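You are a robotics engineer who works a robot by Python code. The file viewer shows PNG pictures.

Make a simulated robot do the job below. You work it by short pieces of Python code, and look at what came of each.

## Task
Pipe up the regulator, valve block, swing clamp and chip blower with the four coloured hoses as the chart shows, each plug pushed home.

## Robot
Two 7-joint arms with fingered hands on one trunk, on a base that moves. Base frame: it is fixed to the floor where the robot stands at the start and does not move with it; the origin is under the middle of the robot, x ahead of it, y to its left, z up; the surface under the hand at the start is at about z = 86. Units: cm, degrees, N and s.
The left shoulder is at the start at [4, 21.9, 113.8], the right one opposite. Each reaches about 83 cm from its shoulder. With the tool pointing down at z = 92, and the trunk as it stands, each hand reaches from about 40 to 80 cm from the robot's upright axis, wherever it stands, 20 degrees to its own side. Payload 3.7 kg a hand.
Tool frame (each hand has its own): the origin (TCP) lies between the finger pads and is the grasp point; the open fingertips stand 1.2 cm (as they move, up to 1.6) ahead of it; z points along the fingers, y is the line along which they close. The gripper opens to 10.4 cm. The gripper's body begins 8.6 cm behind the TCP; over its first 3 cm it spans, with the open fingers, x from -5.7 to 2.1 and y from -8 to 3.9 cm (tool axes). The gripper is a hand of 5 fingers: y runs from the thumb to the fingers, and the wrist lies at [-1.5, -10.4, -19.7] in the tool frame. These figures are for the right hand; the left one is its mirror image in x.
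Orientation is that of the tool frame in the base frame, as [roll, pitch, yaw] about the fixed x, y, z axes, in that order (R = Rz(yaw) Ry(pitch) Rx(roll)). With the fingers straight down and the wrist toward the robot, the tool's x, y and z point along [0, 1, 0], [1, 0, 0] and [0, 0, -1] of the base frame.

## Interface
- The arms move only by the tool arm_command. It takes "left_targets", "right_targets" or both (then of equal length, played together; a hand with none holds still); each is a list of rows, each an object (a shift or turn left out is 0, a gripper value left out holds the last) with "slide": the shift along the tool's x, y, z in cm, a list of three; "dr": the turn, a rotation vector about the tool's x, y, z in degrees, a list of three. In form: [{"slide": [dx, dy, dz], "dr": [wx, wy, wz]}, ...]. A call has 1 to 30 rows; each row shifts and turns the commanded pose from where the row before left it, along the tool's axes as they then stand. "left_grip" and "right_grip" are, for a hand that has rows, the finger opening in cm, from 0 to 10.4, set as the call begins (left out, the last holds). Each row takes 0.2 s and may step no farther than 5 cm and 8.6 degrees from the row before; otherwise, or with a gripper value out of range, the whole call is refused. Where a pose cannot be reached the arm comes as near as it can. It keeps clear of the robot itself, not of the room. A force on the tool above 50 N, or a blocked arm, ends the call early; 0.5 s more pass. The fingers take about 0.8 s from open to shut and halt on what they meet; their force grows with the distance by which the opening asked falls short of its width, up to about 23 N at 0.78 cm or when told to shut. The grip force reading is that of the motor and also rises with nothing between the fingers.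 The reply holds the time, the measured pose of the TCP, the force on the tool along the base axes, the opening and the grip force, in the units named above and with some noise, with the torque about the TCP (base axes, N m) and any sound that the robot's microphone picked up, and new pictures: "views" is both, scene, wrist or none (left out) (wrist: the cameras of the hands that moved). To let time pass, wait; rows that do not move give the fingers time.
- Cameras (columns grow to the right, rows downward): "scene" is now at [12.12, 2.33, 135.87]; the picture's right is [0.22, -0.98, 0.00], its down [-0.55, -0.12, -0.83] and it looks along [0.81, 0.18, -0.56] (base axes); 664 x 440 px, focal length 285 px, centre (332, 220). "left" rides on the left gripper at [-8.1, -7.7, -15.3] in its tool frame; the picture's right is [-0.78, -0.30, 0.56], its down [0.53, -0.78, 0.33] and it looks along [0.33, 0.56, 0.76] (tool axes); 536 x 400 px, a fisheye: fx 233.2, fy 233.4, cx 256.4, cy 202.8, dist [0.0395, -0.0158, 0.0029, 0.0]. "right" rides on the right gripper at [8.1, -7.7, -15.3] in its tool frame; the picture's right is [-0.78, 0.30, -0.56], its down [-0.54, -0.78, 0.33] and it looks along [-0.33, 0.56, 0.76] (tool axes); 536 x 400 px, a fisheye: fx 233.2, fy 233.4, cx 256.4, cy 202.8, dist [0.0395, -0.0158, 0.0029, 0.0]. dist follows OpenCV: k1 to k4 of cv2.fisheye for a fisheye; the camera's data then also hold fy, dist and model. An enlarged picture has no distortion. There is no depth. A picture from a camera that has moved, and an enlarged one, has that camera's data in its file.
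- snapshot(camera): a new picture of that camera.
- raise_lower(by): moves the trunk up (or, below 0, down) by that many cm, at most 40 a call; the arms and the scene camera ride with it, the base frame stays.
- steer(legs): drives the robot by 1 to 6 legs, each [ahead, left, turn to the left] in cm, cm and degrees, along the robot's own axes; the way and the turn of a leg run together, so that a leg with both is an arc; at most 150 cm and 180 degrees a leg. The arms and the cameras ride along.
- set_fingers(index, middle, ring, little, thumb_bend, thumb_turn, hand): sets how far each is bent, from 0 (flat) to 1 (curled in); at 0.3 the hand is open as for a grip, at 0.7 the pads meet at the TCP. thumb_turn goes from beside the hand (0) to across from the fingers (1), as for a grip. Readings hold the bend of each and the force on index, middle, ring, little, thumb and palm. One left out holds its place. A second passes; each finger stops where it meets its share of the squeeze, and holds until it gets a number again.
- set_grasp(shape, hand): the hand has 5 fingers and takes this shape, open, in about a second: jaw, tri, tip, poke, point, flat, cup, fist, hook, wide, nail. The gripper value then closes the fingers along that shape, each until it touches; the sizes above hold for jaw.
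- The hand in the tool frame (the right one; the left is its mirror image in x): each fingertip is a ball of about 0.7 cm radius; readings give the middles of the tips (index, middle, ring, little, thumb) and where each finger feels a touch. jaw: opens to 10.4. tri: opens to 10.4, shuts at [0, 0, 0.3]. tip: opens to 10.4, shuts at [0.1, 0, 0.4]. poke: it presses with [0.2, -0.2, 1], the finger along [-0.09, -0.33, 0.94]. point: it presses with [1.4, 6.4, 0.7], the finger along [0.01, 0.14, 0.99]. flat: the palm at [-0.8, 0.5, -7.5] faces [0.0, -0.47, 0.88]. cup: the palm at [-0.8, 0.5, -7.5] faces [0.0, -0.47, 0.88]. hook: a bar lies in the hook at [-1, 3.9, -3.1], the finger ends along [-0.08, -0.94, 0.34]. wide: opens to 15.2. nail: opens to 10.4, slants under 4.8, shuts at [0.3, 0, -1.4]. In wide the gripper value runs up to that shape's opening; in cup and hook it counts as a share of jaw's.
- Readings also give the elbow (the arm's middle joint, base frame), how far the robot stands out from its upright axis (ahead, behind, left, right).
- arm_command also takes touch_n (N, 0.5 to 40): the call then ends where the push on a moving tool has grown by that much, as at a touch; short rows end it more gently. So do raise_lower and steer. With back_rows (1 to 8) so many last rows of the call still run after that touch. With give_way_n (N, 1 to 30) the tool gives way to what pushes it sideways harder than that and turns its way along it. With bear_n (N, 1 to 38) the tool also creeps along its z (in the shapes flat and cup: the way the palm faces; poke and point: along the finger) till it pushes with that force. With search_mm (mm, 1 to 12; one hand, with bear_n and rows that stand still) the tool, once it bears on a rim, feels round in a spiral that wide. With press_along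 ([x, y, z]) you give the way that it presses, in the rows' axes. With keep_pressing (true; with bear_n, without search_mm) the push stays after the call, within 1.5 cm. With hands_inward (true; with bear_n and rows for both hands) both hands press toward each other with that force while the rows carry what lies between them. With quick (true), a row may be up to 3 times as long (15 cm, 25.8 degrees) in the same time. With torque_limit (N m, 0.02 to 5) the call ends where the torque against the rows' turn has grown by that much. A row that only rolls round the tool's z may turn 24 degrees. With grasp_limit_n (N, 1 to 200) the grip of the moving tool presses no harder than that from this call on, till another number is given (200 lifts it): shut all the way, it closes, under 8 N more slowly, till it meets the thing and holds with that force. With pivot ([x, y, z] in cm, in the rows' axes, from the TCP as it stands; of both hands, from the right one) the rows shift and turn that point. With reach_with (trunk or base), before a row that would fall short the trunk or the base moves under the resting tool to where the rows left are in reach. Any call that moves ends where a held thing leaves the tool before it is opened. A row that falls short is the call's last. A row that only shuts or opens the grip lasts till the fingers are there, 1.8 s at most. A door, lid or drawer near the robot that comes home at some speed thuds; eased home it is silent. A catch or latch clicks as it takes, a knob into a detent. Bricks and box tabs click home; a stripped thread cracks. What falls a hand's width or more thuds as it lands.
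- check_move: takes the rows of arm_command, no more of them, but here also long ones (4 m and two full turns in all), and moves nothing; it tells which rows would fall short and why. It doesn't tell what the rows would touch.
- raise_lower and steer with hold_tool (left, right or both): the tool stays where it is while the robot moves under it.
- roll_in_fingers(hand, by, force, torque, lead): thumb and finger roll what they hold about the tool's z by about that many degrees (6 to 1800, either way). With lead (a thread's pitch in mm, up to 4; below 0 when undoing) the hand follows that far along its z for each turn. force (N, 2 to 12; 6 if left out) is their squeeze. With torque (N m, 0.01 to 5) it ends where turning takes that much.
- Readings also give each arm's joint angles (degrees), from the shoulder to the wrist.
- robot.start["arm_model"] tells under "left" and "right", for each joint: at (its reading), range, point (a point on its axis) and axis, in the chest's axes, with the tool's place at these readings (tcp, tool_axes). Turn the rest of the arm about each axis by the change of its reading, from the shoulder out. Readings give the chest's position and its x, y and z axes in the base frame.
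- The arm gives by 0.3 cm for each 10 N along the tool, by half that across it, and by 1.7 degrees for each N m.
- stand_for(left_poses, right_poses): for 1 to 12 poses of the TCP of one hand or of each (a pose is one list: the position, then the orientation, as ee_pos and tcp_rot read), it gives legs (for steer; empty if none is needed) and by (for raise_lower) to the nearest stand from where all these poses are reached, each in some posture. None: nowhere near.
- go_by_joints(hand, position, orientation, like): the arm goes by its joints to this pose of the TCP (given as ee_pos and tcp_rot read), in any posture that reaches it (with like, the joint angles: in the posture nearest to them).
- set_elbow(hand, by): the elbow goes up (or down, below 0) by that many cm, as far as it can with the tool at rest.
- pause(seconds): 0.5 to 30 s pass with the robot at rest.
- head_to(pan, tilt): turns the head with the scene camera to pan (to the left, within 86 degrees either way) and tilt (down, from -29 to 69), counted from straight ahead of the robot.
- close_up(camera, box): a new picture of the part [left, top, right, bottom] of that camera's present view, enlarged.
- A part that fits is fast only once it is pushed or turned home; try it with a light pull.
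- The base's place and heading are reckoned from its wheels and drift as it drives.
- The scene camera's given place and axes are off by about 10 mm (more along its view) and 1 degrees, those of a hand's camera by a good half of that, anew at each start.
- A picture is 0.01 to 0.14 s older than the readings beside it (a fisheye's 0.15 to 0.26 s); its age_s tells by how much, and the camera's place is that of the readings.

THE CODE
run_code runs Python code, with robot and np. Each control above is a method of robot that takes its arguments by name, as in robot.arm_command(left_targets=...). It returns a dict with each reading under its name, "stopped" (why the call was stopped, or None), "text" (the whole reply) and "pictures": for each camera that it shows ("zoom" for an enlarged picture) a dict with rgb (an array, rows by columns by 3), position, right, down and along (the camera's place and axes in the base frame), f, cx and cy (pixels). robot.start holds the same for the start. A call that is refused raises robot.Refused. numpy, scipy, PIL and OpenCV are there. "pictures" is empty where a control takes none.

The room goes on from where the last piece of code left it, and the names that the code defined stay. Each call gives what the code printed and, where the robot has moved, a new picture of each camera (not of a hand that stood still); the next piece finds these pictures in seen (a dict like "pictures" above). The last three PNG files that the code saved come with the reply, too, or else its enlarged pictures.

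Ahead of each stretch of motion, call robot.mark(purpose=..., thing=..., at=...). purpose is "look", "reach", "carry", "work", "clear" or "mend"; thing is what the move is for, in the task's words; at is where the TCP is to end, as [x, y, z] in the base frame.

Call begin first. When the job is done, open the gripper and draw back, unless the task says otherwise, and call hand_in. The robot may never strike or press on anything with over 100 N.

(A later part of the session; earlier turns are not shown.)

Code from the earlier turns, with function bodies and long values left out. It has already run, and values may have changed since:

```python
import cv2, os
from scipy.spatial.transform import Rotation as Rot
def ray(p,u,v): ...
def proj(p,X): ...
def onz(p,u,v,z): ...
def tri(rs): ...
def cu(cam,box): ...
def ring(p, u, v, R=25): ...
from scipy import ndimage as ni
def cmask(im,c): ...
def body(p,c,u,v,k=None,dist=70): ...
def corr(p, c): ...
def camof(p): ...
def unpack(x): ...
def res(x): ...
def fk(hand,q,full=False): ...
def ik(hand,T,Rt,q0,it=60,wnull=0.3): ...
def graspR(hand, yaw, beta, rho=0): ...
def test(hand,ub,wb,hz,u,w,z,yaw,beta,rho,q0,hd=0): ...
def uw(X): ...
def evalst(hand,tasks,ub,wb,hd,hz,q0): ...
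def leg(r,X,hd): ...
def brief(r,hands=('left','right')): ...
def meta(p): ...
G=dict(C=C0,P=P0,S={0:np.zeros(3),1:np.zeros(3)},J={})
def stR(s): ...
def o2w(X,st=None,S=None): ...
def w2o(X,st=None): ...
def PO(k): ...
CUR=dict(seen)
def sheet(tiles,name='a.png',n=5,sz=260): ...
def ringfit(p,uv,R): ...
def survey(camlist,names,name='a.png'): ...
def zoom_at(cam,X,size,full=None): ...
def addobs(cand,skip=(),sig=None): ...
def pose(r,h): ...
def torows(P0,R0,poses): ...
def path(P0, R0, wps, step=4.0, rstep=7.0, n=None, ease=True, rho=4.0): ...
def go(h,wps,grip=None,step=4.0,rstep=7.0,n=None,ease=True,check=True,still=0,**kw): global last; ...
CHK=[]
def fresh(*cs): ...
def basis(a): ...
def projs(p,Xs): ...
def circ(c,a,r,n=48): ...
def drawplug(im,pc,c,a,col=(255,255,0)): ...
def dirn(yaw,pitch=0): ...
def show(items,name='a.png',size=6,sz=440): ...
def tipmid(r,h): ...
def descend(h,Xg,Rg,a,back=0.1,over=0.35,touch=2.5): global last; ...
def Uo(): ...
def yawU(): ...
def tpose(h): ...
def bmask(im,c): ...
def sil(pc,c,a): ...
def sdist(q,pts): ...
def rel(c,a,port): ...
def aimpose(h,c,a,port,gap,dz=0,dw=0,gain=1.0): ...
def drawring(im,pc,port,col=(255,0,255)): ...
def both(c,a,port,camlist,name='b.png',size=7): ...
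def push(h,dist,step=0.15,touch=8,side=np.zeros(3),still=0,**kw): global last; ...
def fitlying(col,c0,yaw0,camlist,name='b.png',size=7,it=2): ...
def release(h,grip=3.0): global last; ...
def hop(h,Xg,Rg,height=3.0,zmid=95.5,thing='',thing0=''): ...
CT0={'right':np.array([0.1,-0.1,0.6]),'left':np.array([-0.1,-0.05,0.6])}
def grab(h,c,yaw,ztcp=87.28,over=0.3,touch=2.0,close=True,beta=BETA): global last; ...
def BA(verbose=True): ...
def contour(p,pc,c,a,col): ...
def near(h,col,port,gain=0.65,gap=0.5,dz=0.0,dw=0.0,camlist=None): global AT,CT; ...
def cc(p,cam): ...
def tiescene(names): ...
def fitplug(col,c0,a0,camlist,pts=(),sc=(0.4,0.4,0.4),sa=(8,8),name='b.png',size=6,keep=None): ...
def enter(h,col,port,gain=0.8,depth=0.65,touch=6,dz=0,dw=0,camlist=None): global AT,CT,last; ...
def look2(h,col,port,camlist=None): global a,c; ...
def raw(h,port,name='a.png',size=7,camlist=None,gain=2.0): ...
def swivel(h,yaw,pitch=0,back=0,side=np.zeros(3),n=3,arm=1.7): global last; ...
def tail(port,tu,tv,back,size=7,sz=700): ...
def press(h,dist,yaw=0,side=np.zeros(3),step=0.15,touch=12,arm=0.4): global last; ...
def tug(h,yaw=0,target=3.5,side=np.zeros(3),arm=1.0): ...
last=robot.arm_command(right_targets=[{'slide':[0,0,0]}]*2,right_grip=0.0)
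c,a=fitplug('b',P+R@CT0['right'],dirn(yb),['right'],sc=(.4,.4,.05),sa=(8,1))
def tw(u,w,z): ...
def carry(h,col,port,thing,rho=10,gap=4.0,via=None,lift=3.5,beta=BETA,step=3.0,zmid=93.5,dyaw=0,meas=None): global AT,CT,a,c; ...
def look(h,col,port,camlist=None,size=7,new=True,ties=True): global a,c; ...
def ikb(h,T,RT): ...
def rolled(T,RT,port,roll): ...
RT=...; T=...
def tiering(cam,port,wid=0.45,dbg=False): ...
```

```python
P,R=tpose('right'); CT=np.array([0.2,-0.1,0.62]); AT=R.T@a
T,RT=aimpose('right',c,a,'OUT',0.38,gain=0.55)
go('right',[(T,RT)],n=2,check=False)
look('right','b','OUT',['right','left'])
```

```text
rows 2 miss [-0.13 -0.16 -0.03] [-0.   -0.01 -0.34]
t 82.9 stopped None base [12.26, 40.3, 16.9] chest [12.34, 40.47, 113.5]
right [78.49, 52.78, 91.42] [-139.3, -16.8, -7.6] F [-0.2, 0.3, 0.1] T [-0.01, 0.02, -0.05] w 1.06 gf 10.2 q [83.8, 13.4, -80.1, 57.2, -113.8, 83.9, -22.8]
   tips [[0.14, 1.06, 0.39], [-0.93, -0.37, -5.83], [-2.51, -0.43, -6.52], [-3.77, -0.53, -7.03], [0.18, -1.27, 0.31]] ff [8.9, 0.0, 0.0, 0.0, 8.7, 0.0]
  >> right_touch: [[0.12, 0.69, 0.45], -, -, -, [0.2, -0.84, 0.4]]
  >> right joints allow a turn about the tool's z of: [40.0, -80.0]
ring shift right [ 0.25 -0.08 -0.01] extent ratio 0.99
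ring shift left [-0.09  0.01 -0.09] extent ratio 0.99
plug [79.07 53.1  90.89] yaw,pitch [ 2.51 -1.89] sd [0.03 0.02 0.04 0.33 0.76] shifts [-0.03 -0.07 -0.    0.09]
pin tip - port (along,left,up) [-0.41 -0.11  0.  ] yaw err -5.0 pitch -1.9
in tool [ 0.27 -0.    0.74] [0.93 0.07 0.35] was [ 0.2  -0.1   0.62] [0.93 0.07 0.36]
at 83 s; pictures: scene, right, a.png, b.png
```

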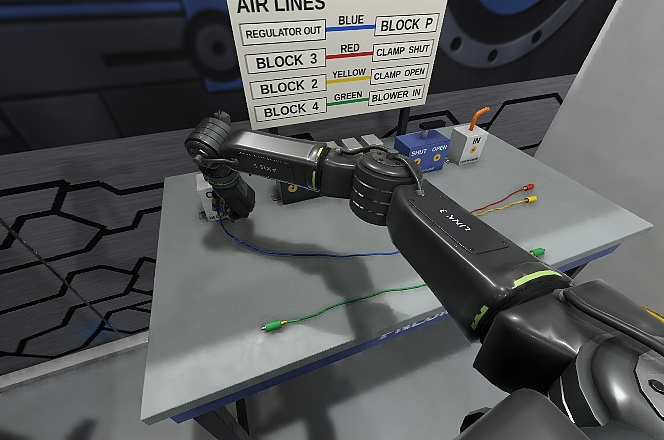

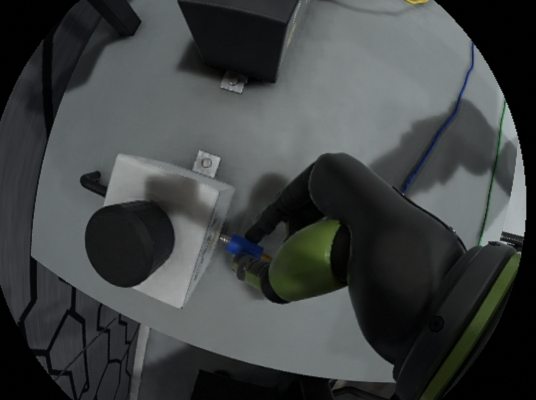

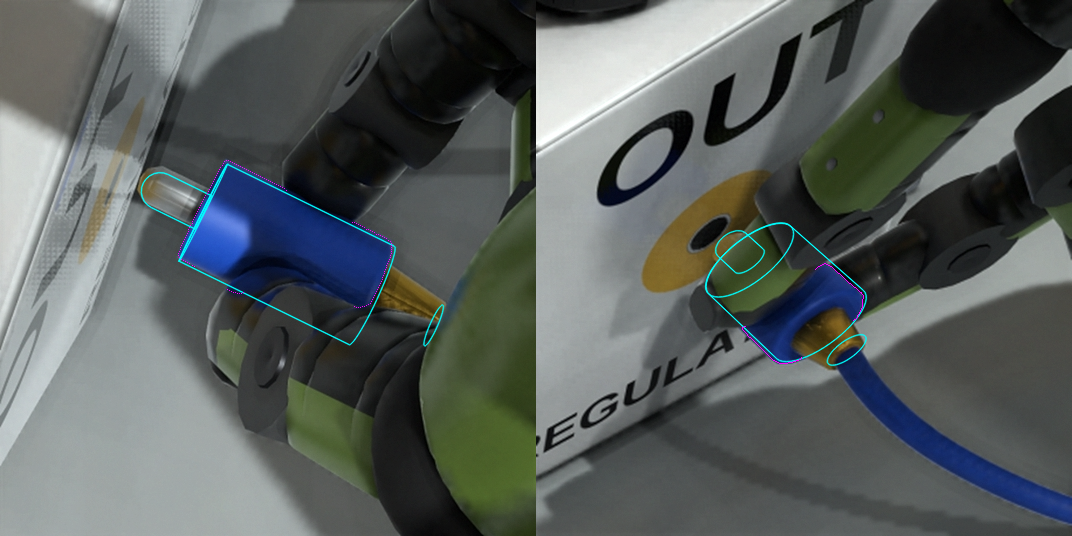

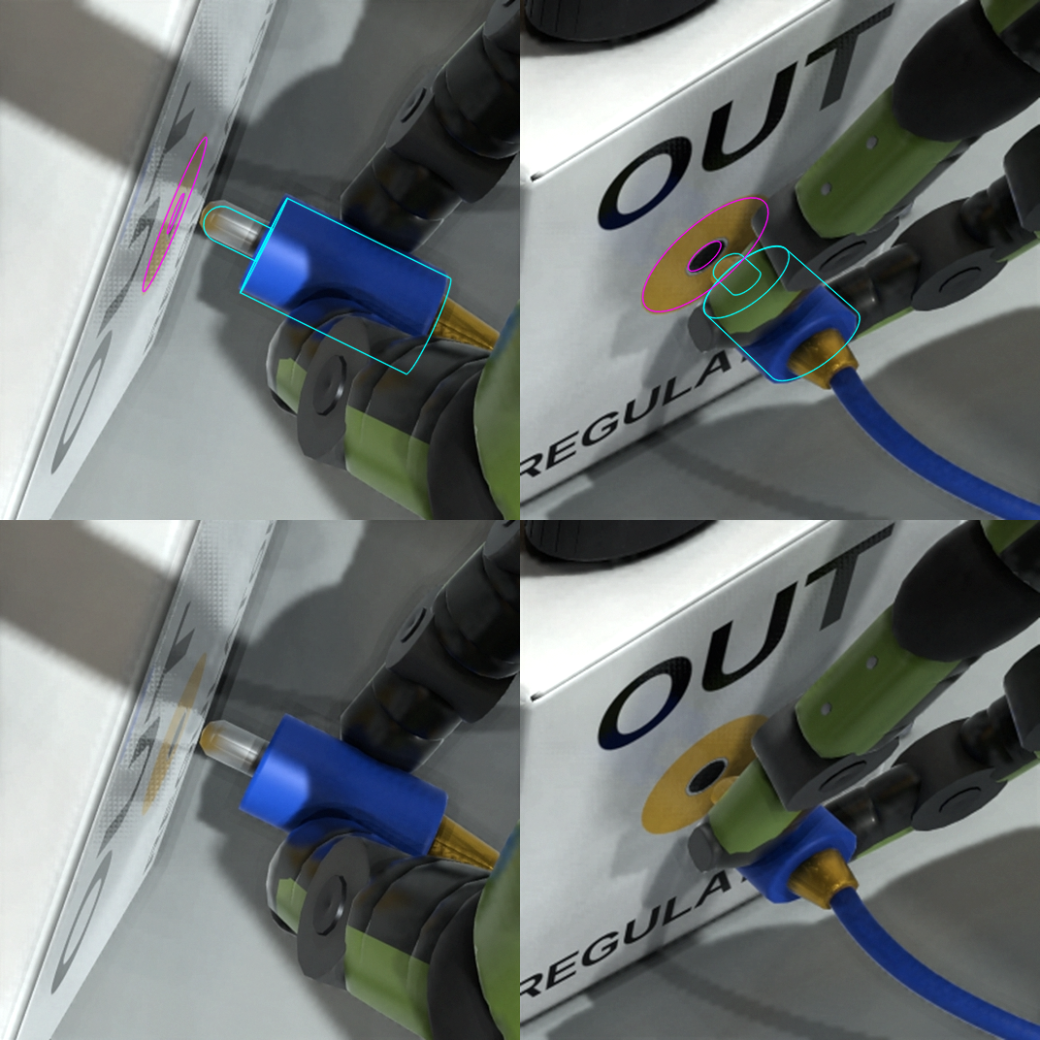

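```python
THING='left plug of the blue hose into regulator OUT'
robot.mark(purpose='work',thing=THING,at=[float(v) for v in pose(last,'right')[0]+Uo()*1.35])
w_=np.cross([0,0,1],Uo())
press('right',1.15,side=0.14*w_,touch=6)
raw('right','OUT',camlist=['right','left'],gain=1.5)
```

```text
t 85.3 stopped stopped in row 8 (right hand): the force on the tool changed by as much as was asked; the commanded pose now lies on the row's line, as far along as the tool got base [12.26, 40.3, 16.9] chest [12.27, 40.35, 113.4]
right [79.43, 52.99, 91.45] [-139.4, -16.7, -7.6] F [-1.1, -1.9, -0.3] T [0.0, 0.03, -0.01] w 0.9 gf 23.7 q [84.1, 11.8, -80.0, 53.1, -113.5, 83.0, -25.0]
   tips [[0.14, 1.06, 0.39], [-0.93, -0.37, -5.83], [-2.51, -0.43, -6.52], [-3.77, -0.53, -7.03], [0.08, -1.14, 0.13]] ff [20.8, 0.1, 0.0, 0.1, 19.1, 0.0]
  >> right_touch: [[0.14, 0.7, 0.56], -, -, -, [-0.06, -0.75, 0.32]]
  >> right joints allow a turn about the tool's z of: [30.0, -80.0]
  >> stopped in row 8 (right hand): the force on the tool changed by as much as was asked; the commanded pose now lies on the row's line, as far along as the tool got
F [-1.34 -1.74 -0.3 ]
at 85 s; pictures: scene, right, a.png
```

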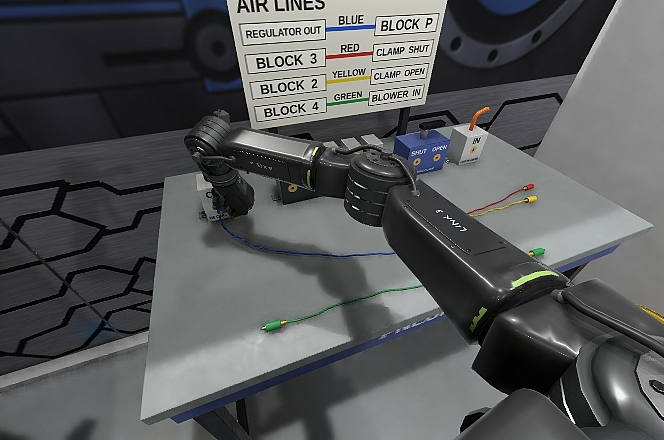

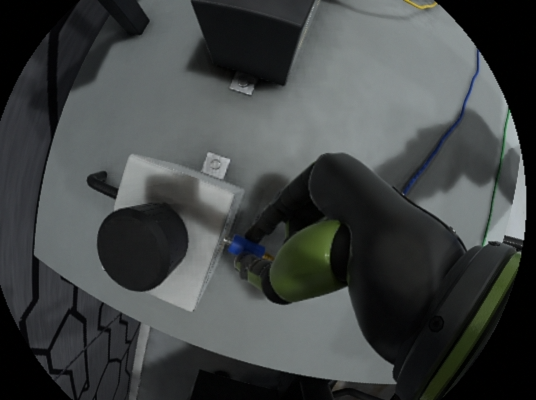

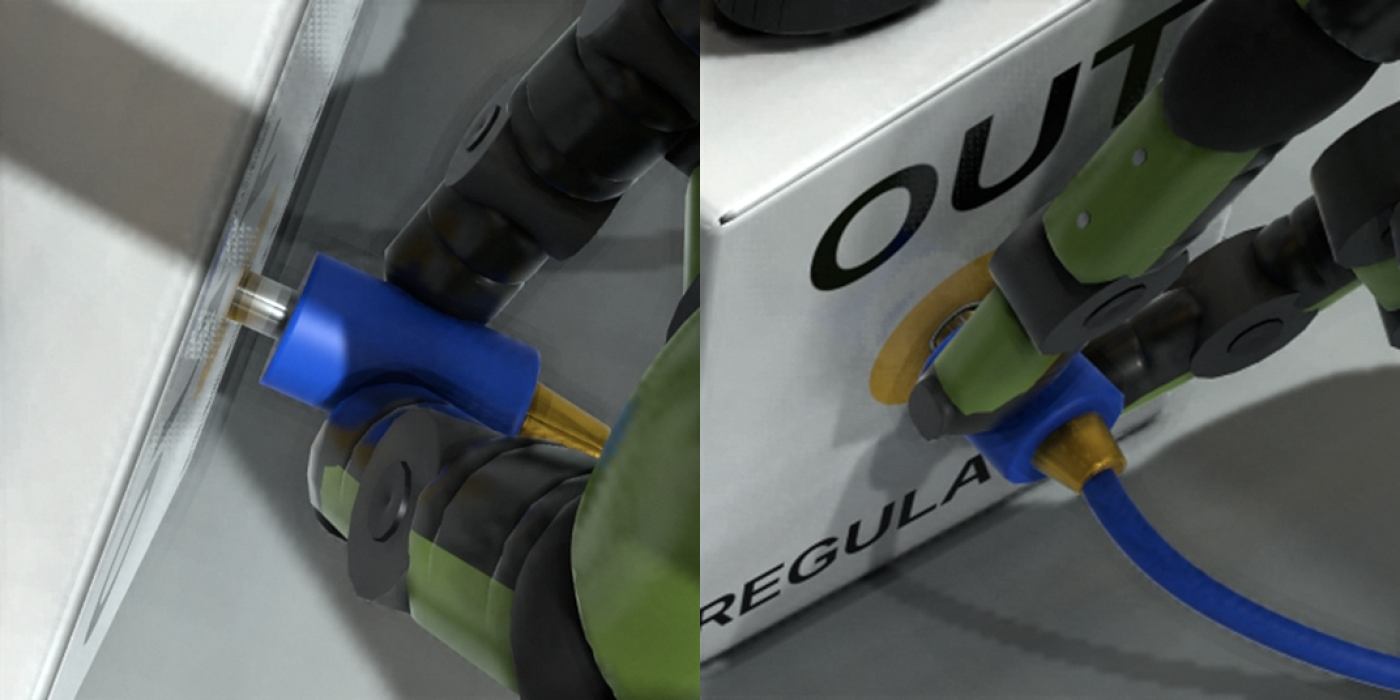

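```python
def press(h,dist,turn=0,side=np.zeros(3),step=0.15,touch=12,arm=0.0,still=0):
    global last
    P0,R0=pose(last,h); u=Uo(); w=np.cross([0,0,1],u); piv=P0+R0@CT0[h]+u*arm; n=int(np.ceil(abs(dist)/step)); ps=[]
    ax=np.cross(u,R0[:,1]); ax/=np.linalg.norm(ax)
    for i in range(1,n+1):
        f=i/n; D=Rot.from_rotvec(ax*np.radians(turn*f)).as_matrix()
        ps.append((piv+D@(P0-piv)+u*dist*f+np.array(side)*min(1,i/2),D@R0))
    kw={'touch_n':touch} if touch else {}
    last=robot.arm_command(**{h+'_targets':torows(P0,R0,ps)+[{'slide':[0,0,0]}]*still},**kw); brief(last,(h,))
    F=np.array(last[h+'_force']); d=pose(last,h)[0]-P0; print('went',np.array([d@u,d@w,d[2]]),'F',np.array([F@u,F@w,F[2]]))
press('right',1.45,turn=4,touch=14)
raw('right','OUT',camlist=['right','left'],gain=1.5)
```

```text
t 87.6 stopped stopped in row 9 (right hand): the force on the tool changed by as much as was asked; the commanded pose now lies on the row's line, as far along as the tool got base [12.27, 40.3, 16.9] chest [12.08, 40.36, 113.41]
right [79.72, 53.0, 91.41] [-140.3, -14.4, -9.1] F [-6.1, -3.6, 0.3] T [-0.01, 0.05, -0.02] w 0.82 gf 22.6 q [84.9, 9.0, -79.5, 46.7, -111.9, 84.5, -26.9]
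   tips [[0.14, 1.06, 0.39], [-0.86, -0.22, -5.92], [-2.45, -0.44, -6.54], [-3.77, -0.53, -7.03], [-0.17, -1.1, 0.21]] ff [19.8, 0.0, 0.1, 0.0, 17.6, 0.0]
  >> right_touch: [[0.0, 0.74, 0.43], -, -, -, [-0.09, -0.72, 0.4]]
  >> right joints allow a turn about the tool's z of: [20.0, -90.0]
  >> stopped in row 9 (right hand): the force on the tool changed by as much as was asked; the commanded pose now lies on the row's line, as far along as the tool got
went [ 0.29 -0.03 -0.04] F [-6.52 -2.77  0.3 ]
at 88 s; pictures: scene, right, a.png
```

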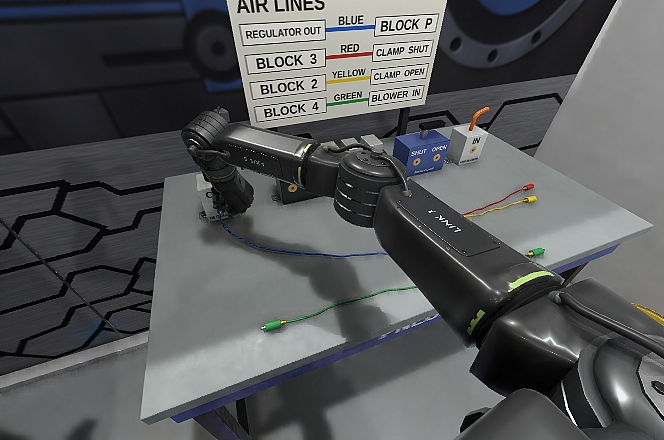

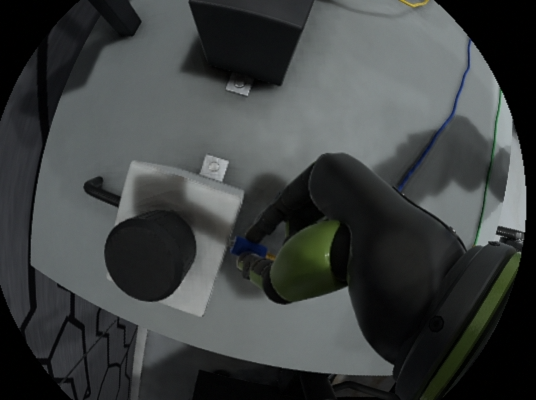

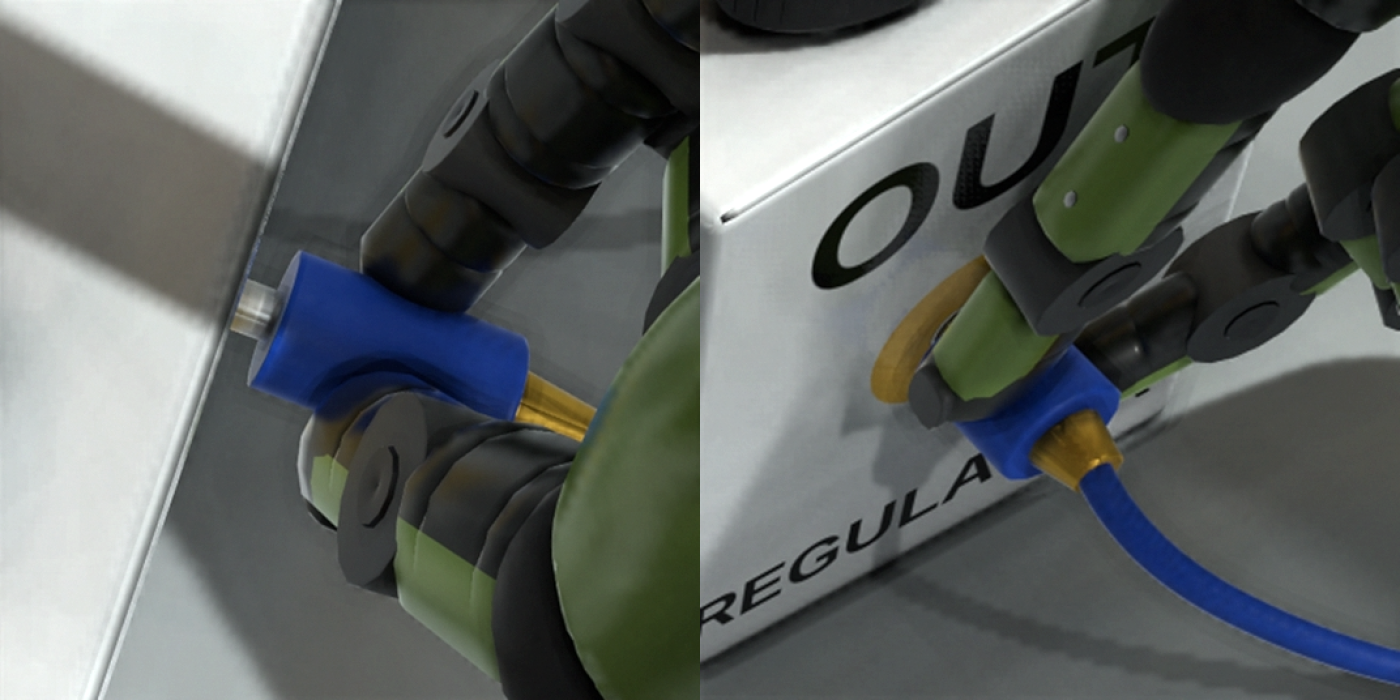

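```python
def upc(h):
    d=np.array(CUR[h]['position'])-pose(last,h)[0]; u=Uo(); d-=u*(d@u); return d/np.linalg.norm(d)
print(upc('right'))
press('right',-0.3,side=0.27*upc('right'),touch=None)
raw('right','OUT',camlist=['right','left'],gain=1.5)
```

```text
[ 0.03 -0.26  0.97]
t 88.4 stopped None base [12.27, 40.3, 16.9] chest [12.22, 40.39, 113.41]
right [79.57, 52.95, 91.54] [-139.8, -14.8, -9.8] F [-0.8, -1.6, -1.4] T [-0.02, -0.06, -0.02] w 0.83 gf 23.3 q [84.8, 9.8, -79.6, 48.8, -112.3, 84.6, -25.0]
   tips [[0.14, 1.06, 0.39], [-0.86, -0.22, -5.92], [-2.45, -0.44, -6.54], [-3.77, -0.53, -7.03], [0.12, -1.12, 0.18]] ff [18.9, 0.0, 0.1, 0.0, 15.8, 0.1]
  >> right_touch: [[0.01, 0.72, 0.55], -, -, -, [-0.01, -0.68, 0.43]]
  >> right joints allow a turn about the tool's z of: [30.0, -90.0]
went [-0.16 -0.03  0.13] F [-1.   -1.48 -1.4 ]
at 88 s; pictures: scene, a.png
```

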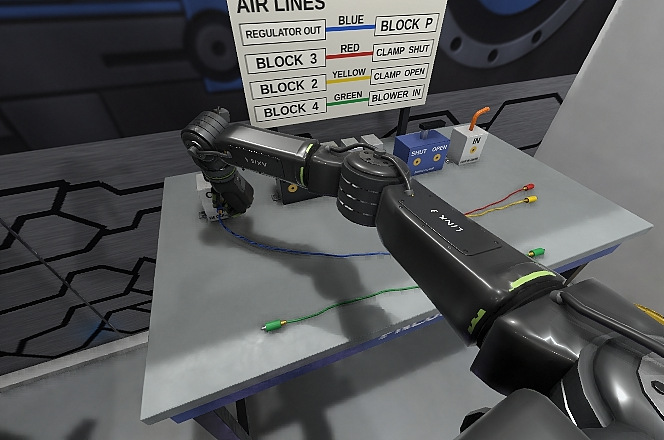

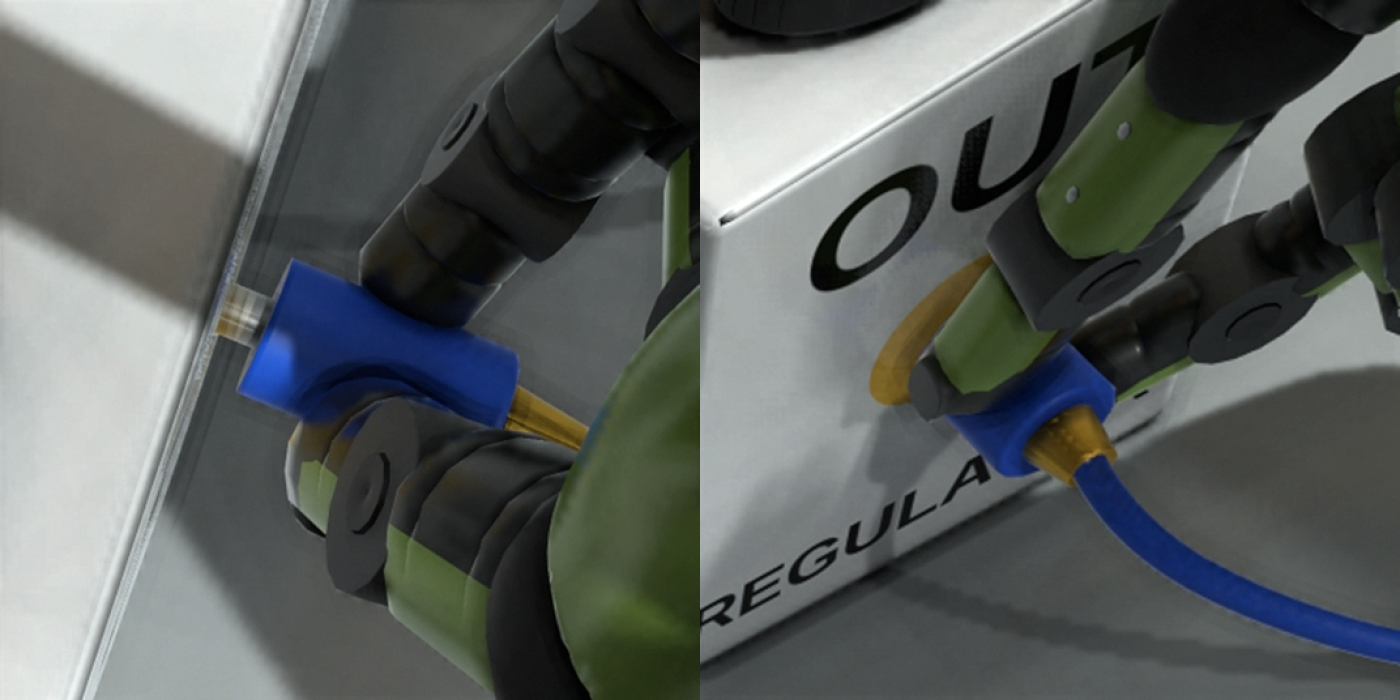

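```python
R=pose(last,'right')[1]
press('right',1.35,side=0.13*upc('right')+0.06*R[:,1],touch=15)
raw('right','OUT',camlist=['right','left'],gain=1.5)
```

```text
t 91.2 stopped stopped in row 10 (right hand): the force on the tool changed by as much as was asked; the commanded pose now lies on the row's line, as far along as the tool got base [12.27, 40.3, 16.9] chest [12.07, 40.23, 113.36]
right [80.38, 52.81, 91.7] [-140.3, -14.7, -9.5] F [-7.1, -5.4, -1.2] T [-0.01, 0.02, -0.01] w 0.82 gf 23.3 q [85.3, 8.0, -79.6, 44.0, -111.9, 83.9, -28.3]
   tips [[0.2, 0.92, 0.42], [-0.86, -0.22, -5.92], [-2.45, -0.44, -6.54], [-3.77, -0.53, -7.03], [0.03, -1.0, 0.15]] ff [20.1, 0.0, 0.0, 0.1, 16.6, 0.0]
  >> right_touch: [[0.01, 0.65, 0.55], -, -, -, [-0.06, -0.52, 0.35]]
  >> right joints allow a turn about the tool's z of: [20.0, -90.0]
  >> heard: snap
  >> stopped in row 10 (right hand): the force on the tool changed by as much as was asked; the commanded pose now lies on the row's line, as far along as the tool got
went [ 0.78 -0.24  0.16] F [-7.74 -4.43 -1.2 ]
at 91 s; pictures: scene, right, a.png
```

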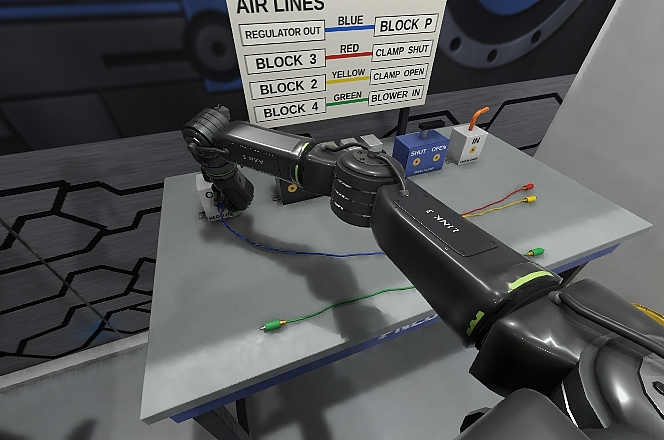

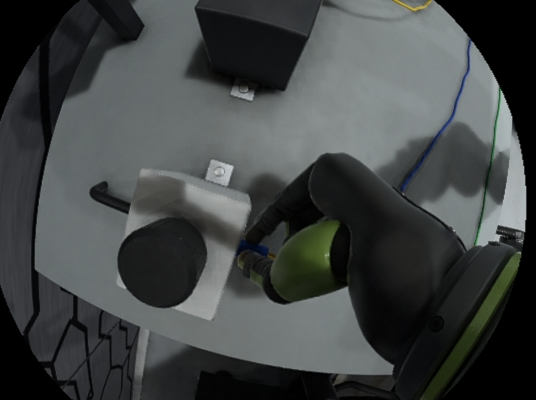

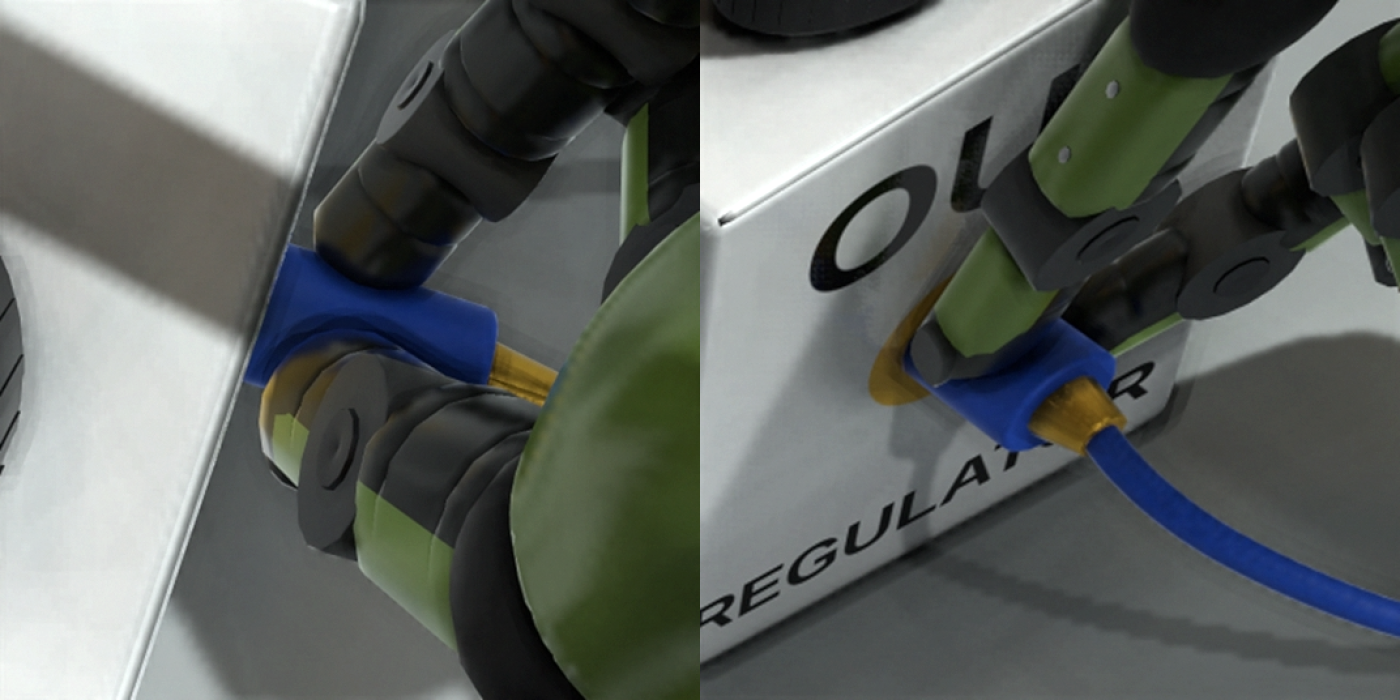

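```python
R=pose(last,'right')[1]
press('right',-0.75,side=0.25*R[:,2]+0.12*R[:,1],touch=None,step=0.2,still=2)
raw('right','OUT',camlist=['right','left'],gain=1.5)
```

```text
t 92.5 stopped None base [12.27, 40.3, 16.9] chest [12.28, 40.34, 113.37]
right [80.08, 52.93, 91.66] [-140.0, -15.1, -9.8] F [3.4, -3.8, 0.6] T [0.0, -0.07, 0.03] w 0.88 gf 23.0 q [85.0, 9.3, -79.7, 47.3, -112.3, 84.1, -26.1]
   tips [[0.2, 0.92, 0.42], [-0.86, -0.22, -5.92], [-2.45, -0.44, -6.54], [-3.77, -0.53, -7.03], [0.26, -1.01, 0.16]] ff [19.3, 0.0, 0.0, 0.0, 16.8, 0.0]
  >> left_mean force: [-0.19, 0.0, 0.14]
  >> right_mean force: [1.75, -3.97, 1.51]
  >> right_touch: [[0.01, 0.57, 0.51], -, -, -, [0.13, -0.61, 0.33]]
  >> right joints allow a turn about the tool's z of: [20.0, -90.0]
went [-0.28  0.16 -0.04] F [ 2.88 -4.21  0.6 ]
at 93 s; pictures: scene, right, a.png
```

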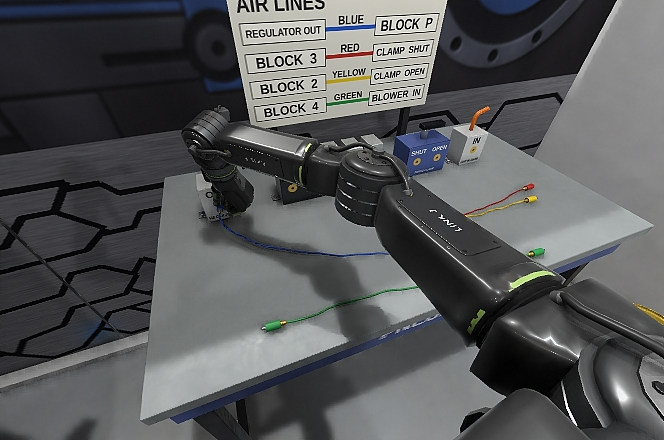

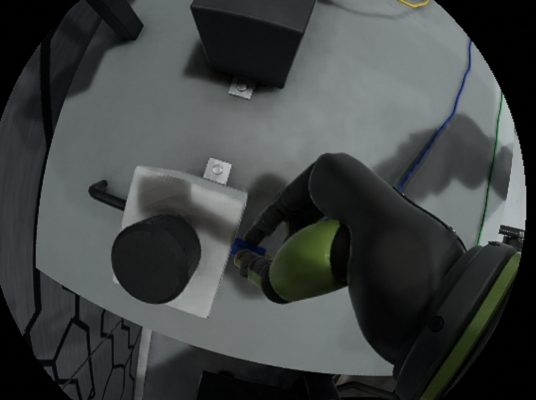

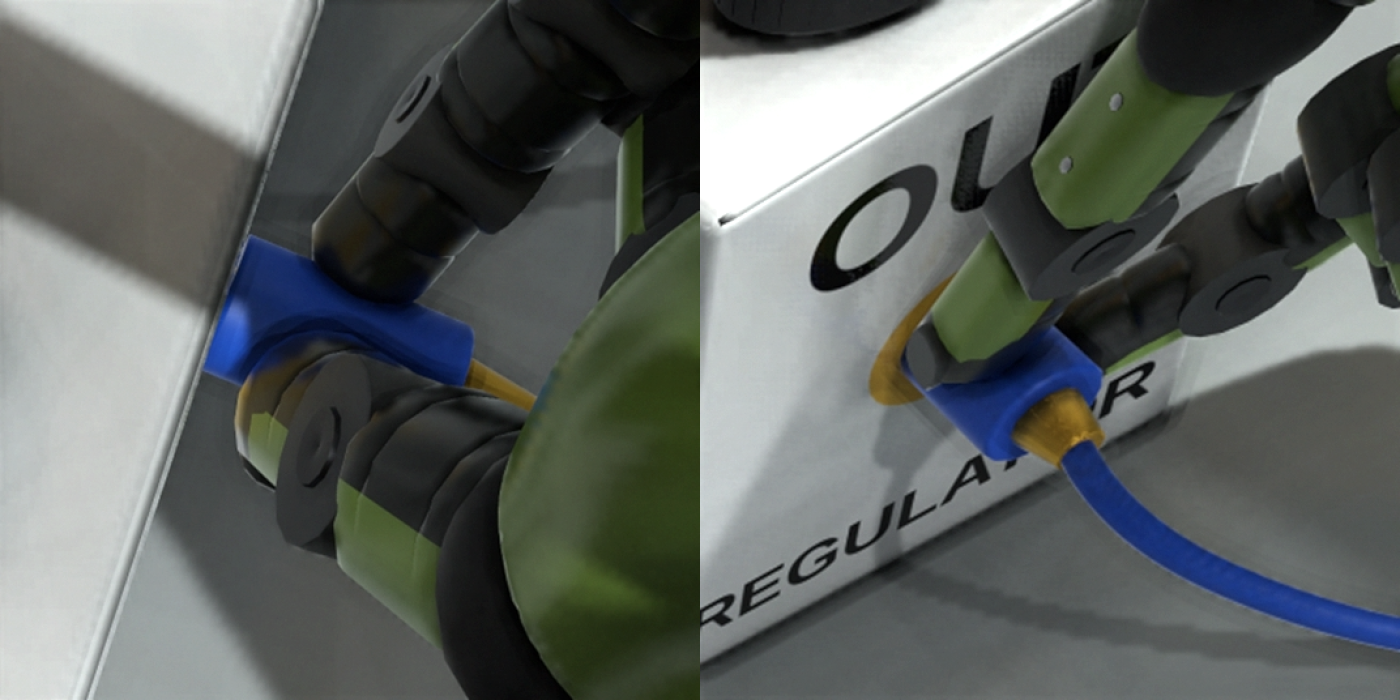

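```python
press('right',-0.2,side=0.1*R[:,1],touch=None,step=0.1,still=2)
raw('right','OUT',camlist=['right','left'],gain=1.5)
```

```text
t 93.7 stopped None base [12.26, 40.3, 16.9] chest [12.26, 40.34, 113.37]
right [79.84, 52.75, 91.61] [-140.0, -15.1, -9.8] F [1.7, -3.8, 1.3] T [-0.03, 0.0, 0.02] w 1.04 gf 5.1 q [84.9, 9.9, -79.8, 48.5, -112.4, 84.2, -25.5]
   tips [[0.12, 0.92, 0.29], [-0.85, -0.3, -5.12], [-2.49, -0.57, -6.0], [-3.61, -0.83, -6.66], [0.16, -1.17, 0.3]] ff [5.3, 0.1, 0.1, 0.0, 2.6, 0.0]
  >> left_mean force: [0.37, -0.16, -0.03]
  >> right_mean force: [2.74, -3.79, 1.91]
  >> right_touch: [[0.05, 0.57, 0.6], -, -, -, [0.12, -0.71, 0.66]]
  >> right joints allow a turn about the tool's z of: [20.0, -90.0]
went [-0.26 -0.15 -0.05] F [ 1.19 -3.99  1.3 ]
at 94 s; pictures: scene, a.png
```

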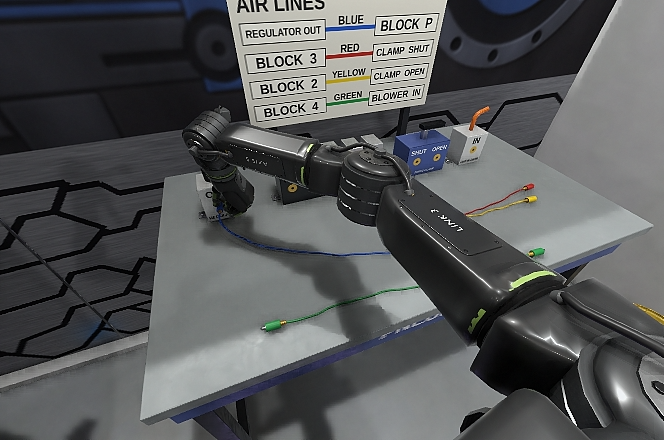

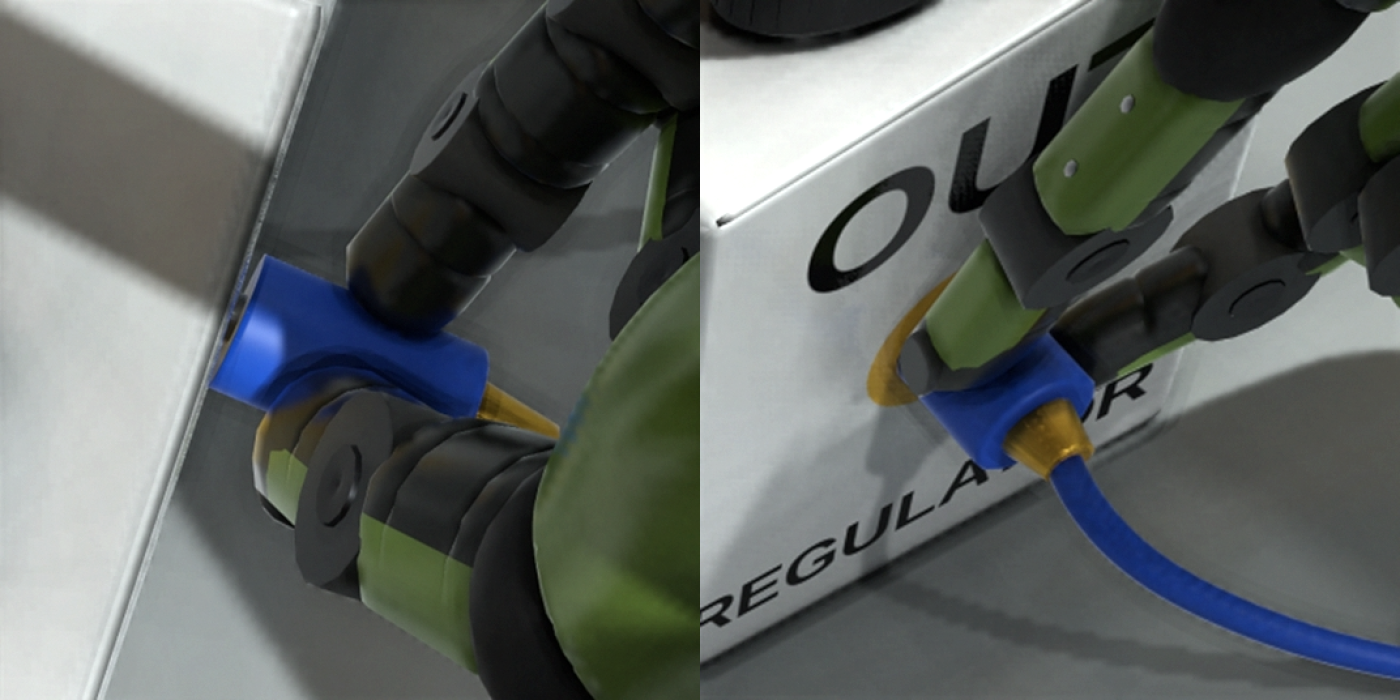

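```python
robot.mark(purpose='mend',thing='left plug of the blue hose, pinch crept off in regulator OUT',at=[float(v) for v in pose(last,'right')[0]+0.6*R[:,2]])
release('right',2.4); brief(last,('right',))
raw('right','OUT',camlist=['right','left'],gain=1.5)
P,R=tpose('right'); tiering('left','OUT'); tiering('right','OUT')
c,a=fitplug('b',PO('OUT')-Uo()*1.35,Uo(),['right','left'],sc=(.2,.2,.2),sa=(5,5)); rel(c,a,'OUT'); print(R.T@(c-P),R.T@(c-pose(last,'right')[0]))
```

```text
t 95.7 stopped None base [12.26, 40.3, 17.0] chest [12.22, 40.45, 113.44]
right [79.92, 52.86, 91.66] [-140.0, -15.0, -9.7] F [-1.0, 0.7, -0.8] T [0.03, -0.01, 0.02] w 2.65 gf 0.0 q [85.0, 9.8, -79.8, 48.2, -112.2, 84.3, -25.7]
   tips [[-0.03, 1.91, 0.4], [-0.82, -0.34, -4.8], [-2.55, -0.64, -5.61], [-3.62, -0.8, -6.15], [-0.02, -1.98, 0.34]] ff [0.0, 0.0, 0.1, 0.0, 0.1, 0.0]
  >> left_mean force: [0.07, 0.04, -0.22]
  >> right_mean force: [0.36, -0.63, 0.16]
  >> right joints allow a turn about the tool's z of: [20.0, -90.0]
ring shift left [-0.24  0.26 -0.36] extent ratio 0.9
ring shift right [-0.25  0.61  0.17] extent ratio 0.74
plug [80.2  53.29 90.94] yaw,pitch [3.9  0.42] sd [0.03 0.02 0.04 0.3  0.57] shifts [ 0.03  0.   -0.01 -0.01]
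pin tip - port (along,left,up) [ 0.74 -0.01  0.14] yaw err -3.6 pitch 0.4
[-0.01  0.07  1.  ] [0.01 0.12 0.87]
at 96 s; pictures: scene, right, a.png, b.png
```

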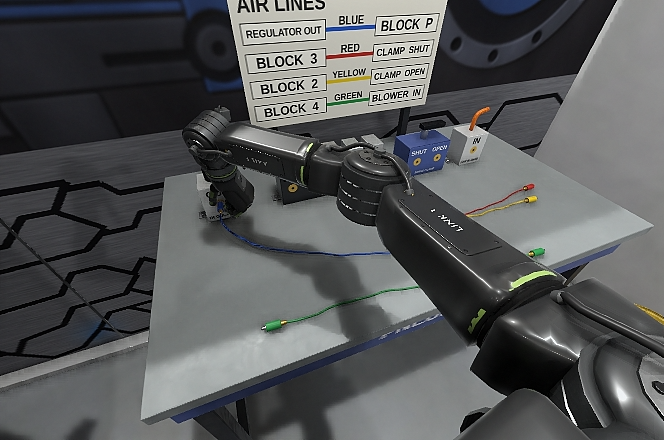

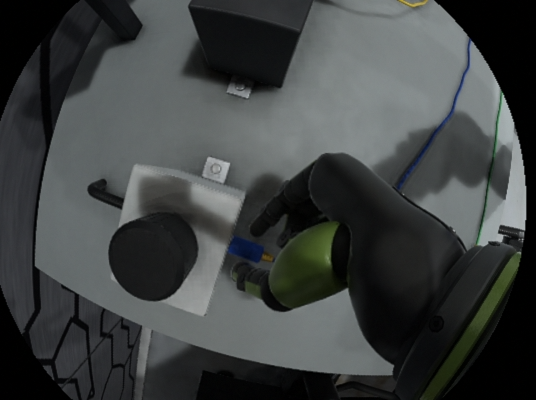

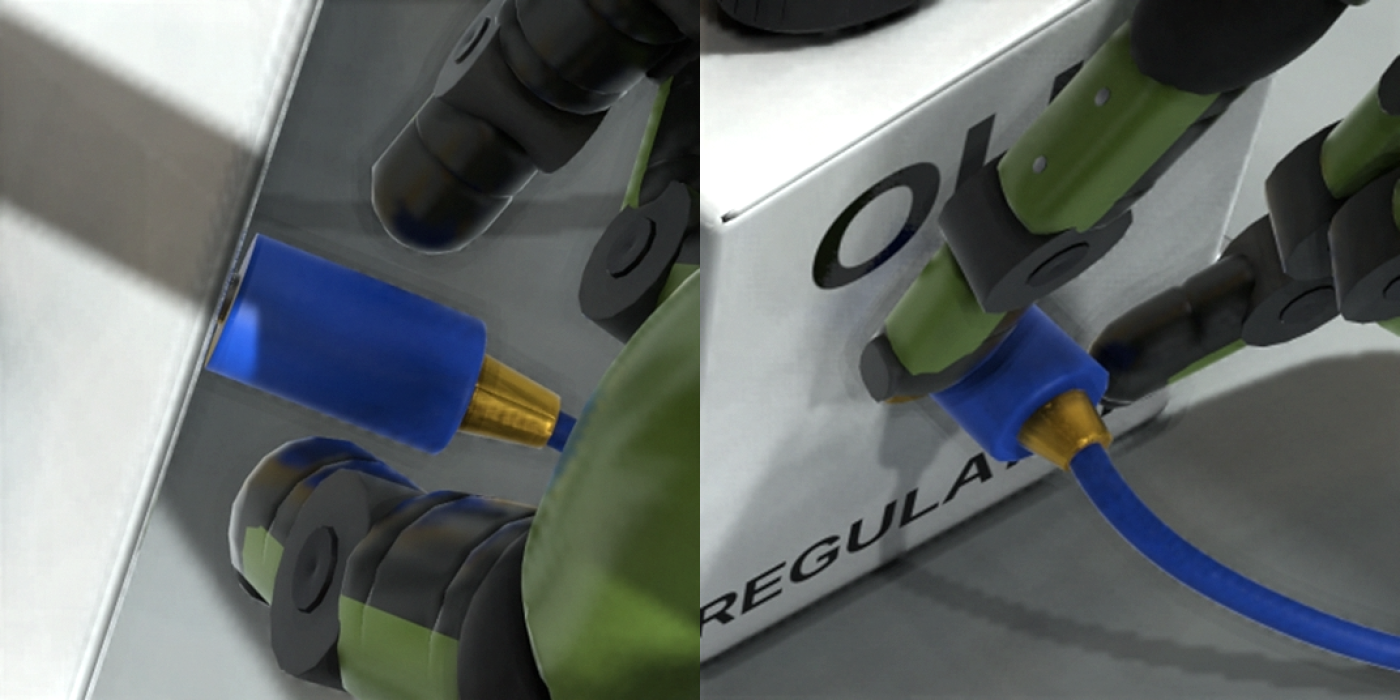

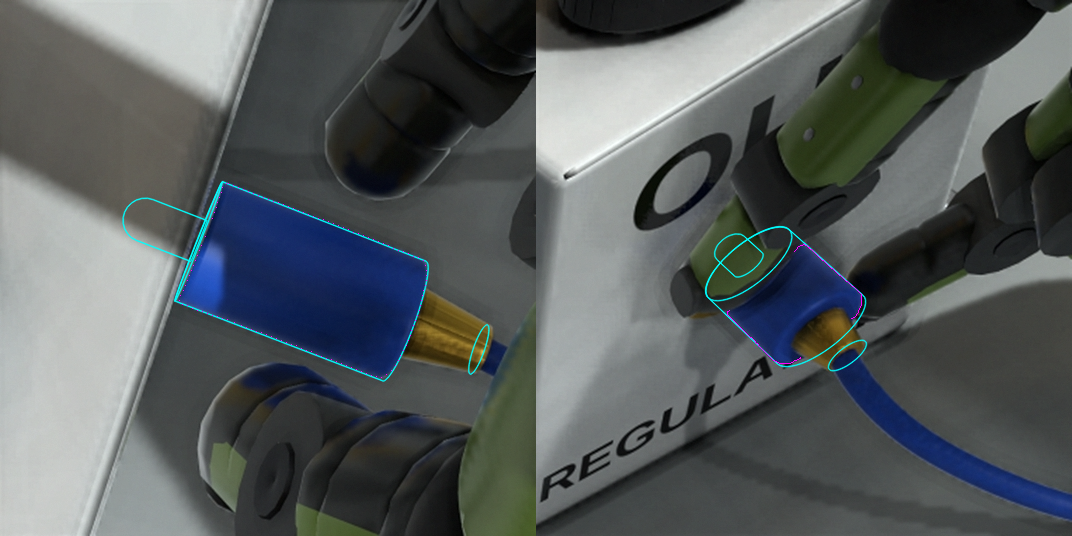

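```python
last=robot.arm_command(right_targets=[{'slide':[-0.04,0.06,0.22]}]*2)
last=robot.arm_command(right_targets=[{'slide':[0,0,0]}]*2,right_grip=0.0); brief(last,('right',))
robot.mark(purpose='work',thing='light pull on the blue plug in regulator OUT',at=[float(v) for v in pose(last,'right')[0]-Uo()*0.15])
press('right',-0.42,touch=None,step=0.14,still=2)
raw('right','OUT',camlist=['right','left'],gain=1.5)
```

```text
t 98.1 stopped None base [12.26, 40.3, 16.9] chest [12.23, 40.48, 113.44]
right [79.73, 53.09, 91.01] [-140.0, -15.1, -9.8] F [0.3, -0.2, 0.0] T [0.0, 0.01, -0.01] w 1.22 gf 22.6 q [84.4, 9.4, -80.0, 48.1, -112.5, 83.7, -25.3]
   tips [[0.07, 1.04, 0.31], [-0.86, -0.36, -5.05], [-2.37, -0.67, -5.91], [-3.62, -0.83, -6.44], [-0.04, -1.24, 0.18]] ff [21.2, 0.1, 0.1, 0.1, 21.0, 0.1]
  >> left_mean force: [-0.03, 0.07, 0.07]
  >> right_mean force: [0.01, 0.02, -0.03]
  >> right_touch: [[0.17, 0.67, 0.17], -, -, -, [0.1, -0.84, 0.19]]
  >> right joints allow a turn about the tool's z of: [20.0, -90.0]
t 99.2 stopped None base [12.27, 40.3, 16.9] chest [12.41, 40.36, 113.33]
right [79.63, 53.06, 91.0] [-139.9, -15.2, -9.9] F [7.2, 2.3, -0.4] T [0.03, -0.01, 0.03] w 1.07 gf 23.5 q [84.3, 10.2, -80.1, 49.9, -112.8, 83.9, -24.2]
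   tips [[0.07, 1.04, 0.31], [-0.8, -0.2, -5.84], [-2.55, -0.55, -6.55], [-3.72, -0.62, -7.01], [0.12, -1.29, 0.32]] ff [20.3, 0.0, 0.0, 0.0, 21.0, 0.1]
  >> left_mean force: [0.18, -0.2, -0.44]
  >> right_mean force: [7.15, 1.81, 0.49]
  >> right_touch: [[0.04, 0.59, 0.19], -, -, -, [0.17, -0.8, 0.21]]
  >> right joints allow a turn about the tool's z of: [30.0, -90.0]
went [-0.1  -0.02 -0.01] F [ 7.44  1.34 -0.4 ]
at 99 s; pictures: scene, right, a.png
```

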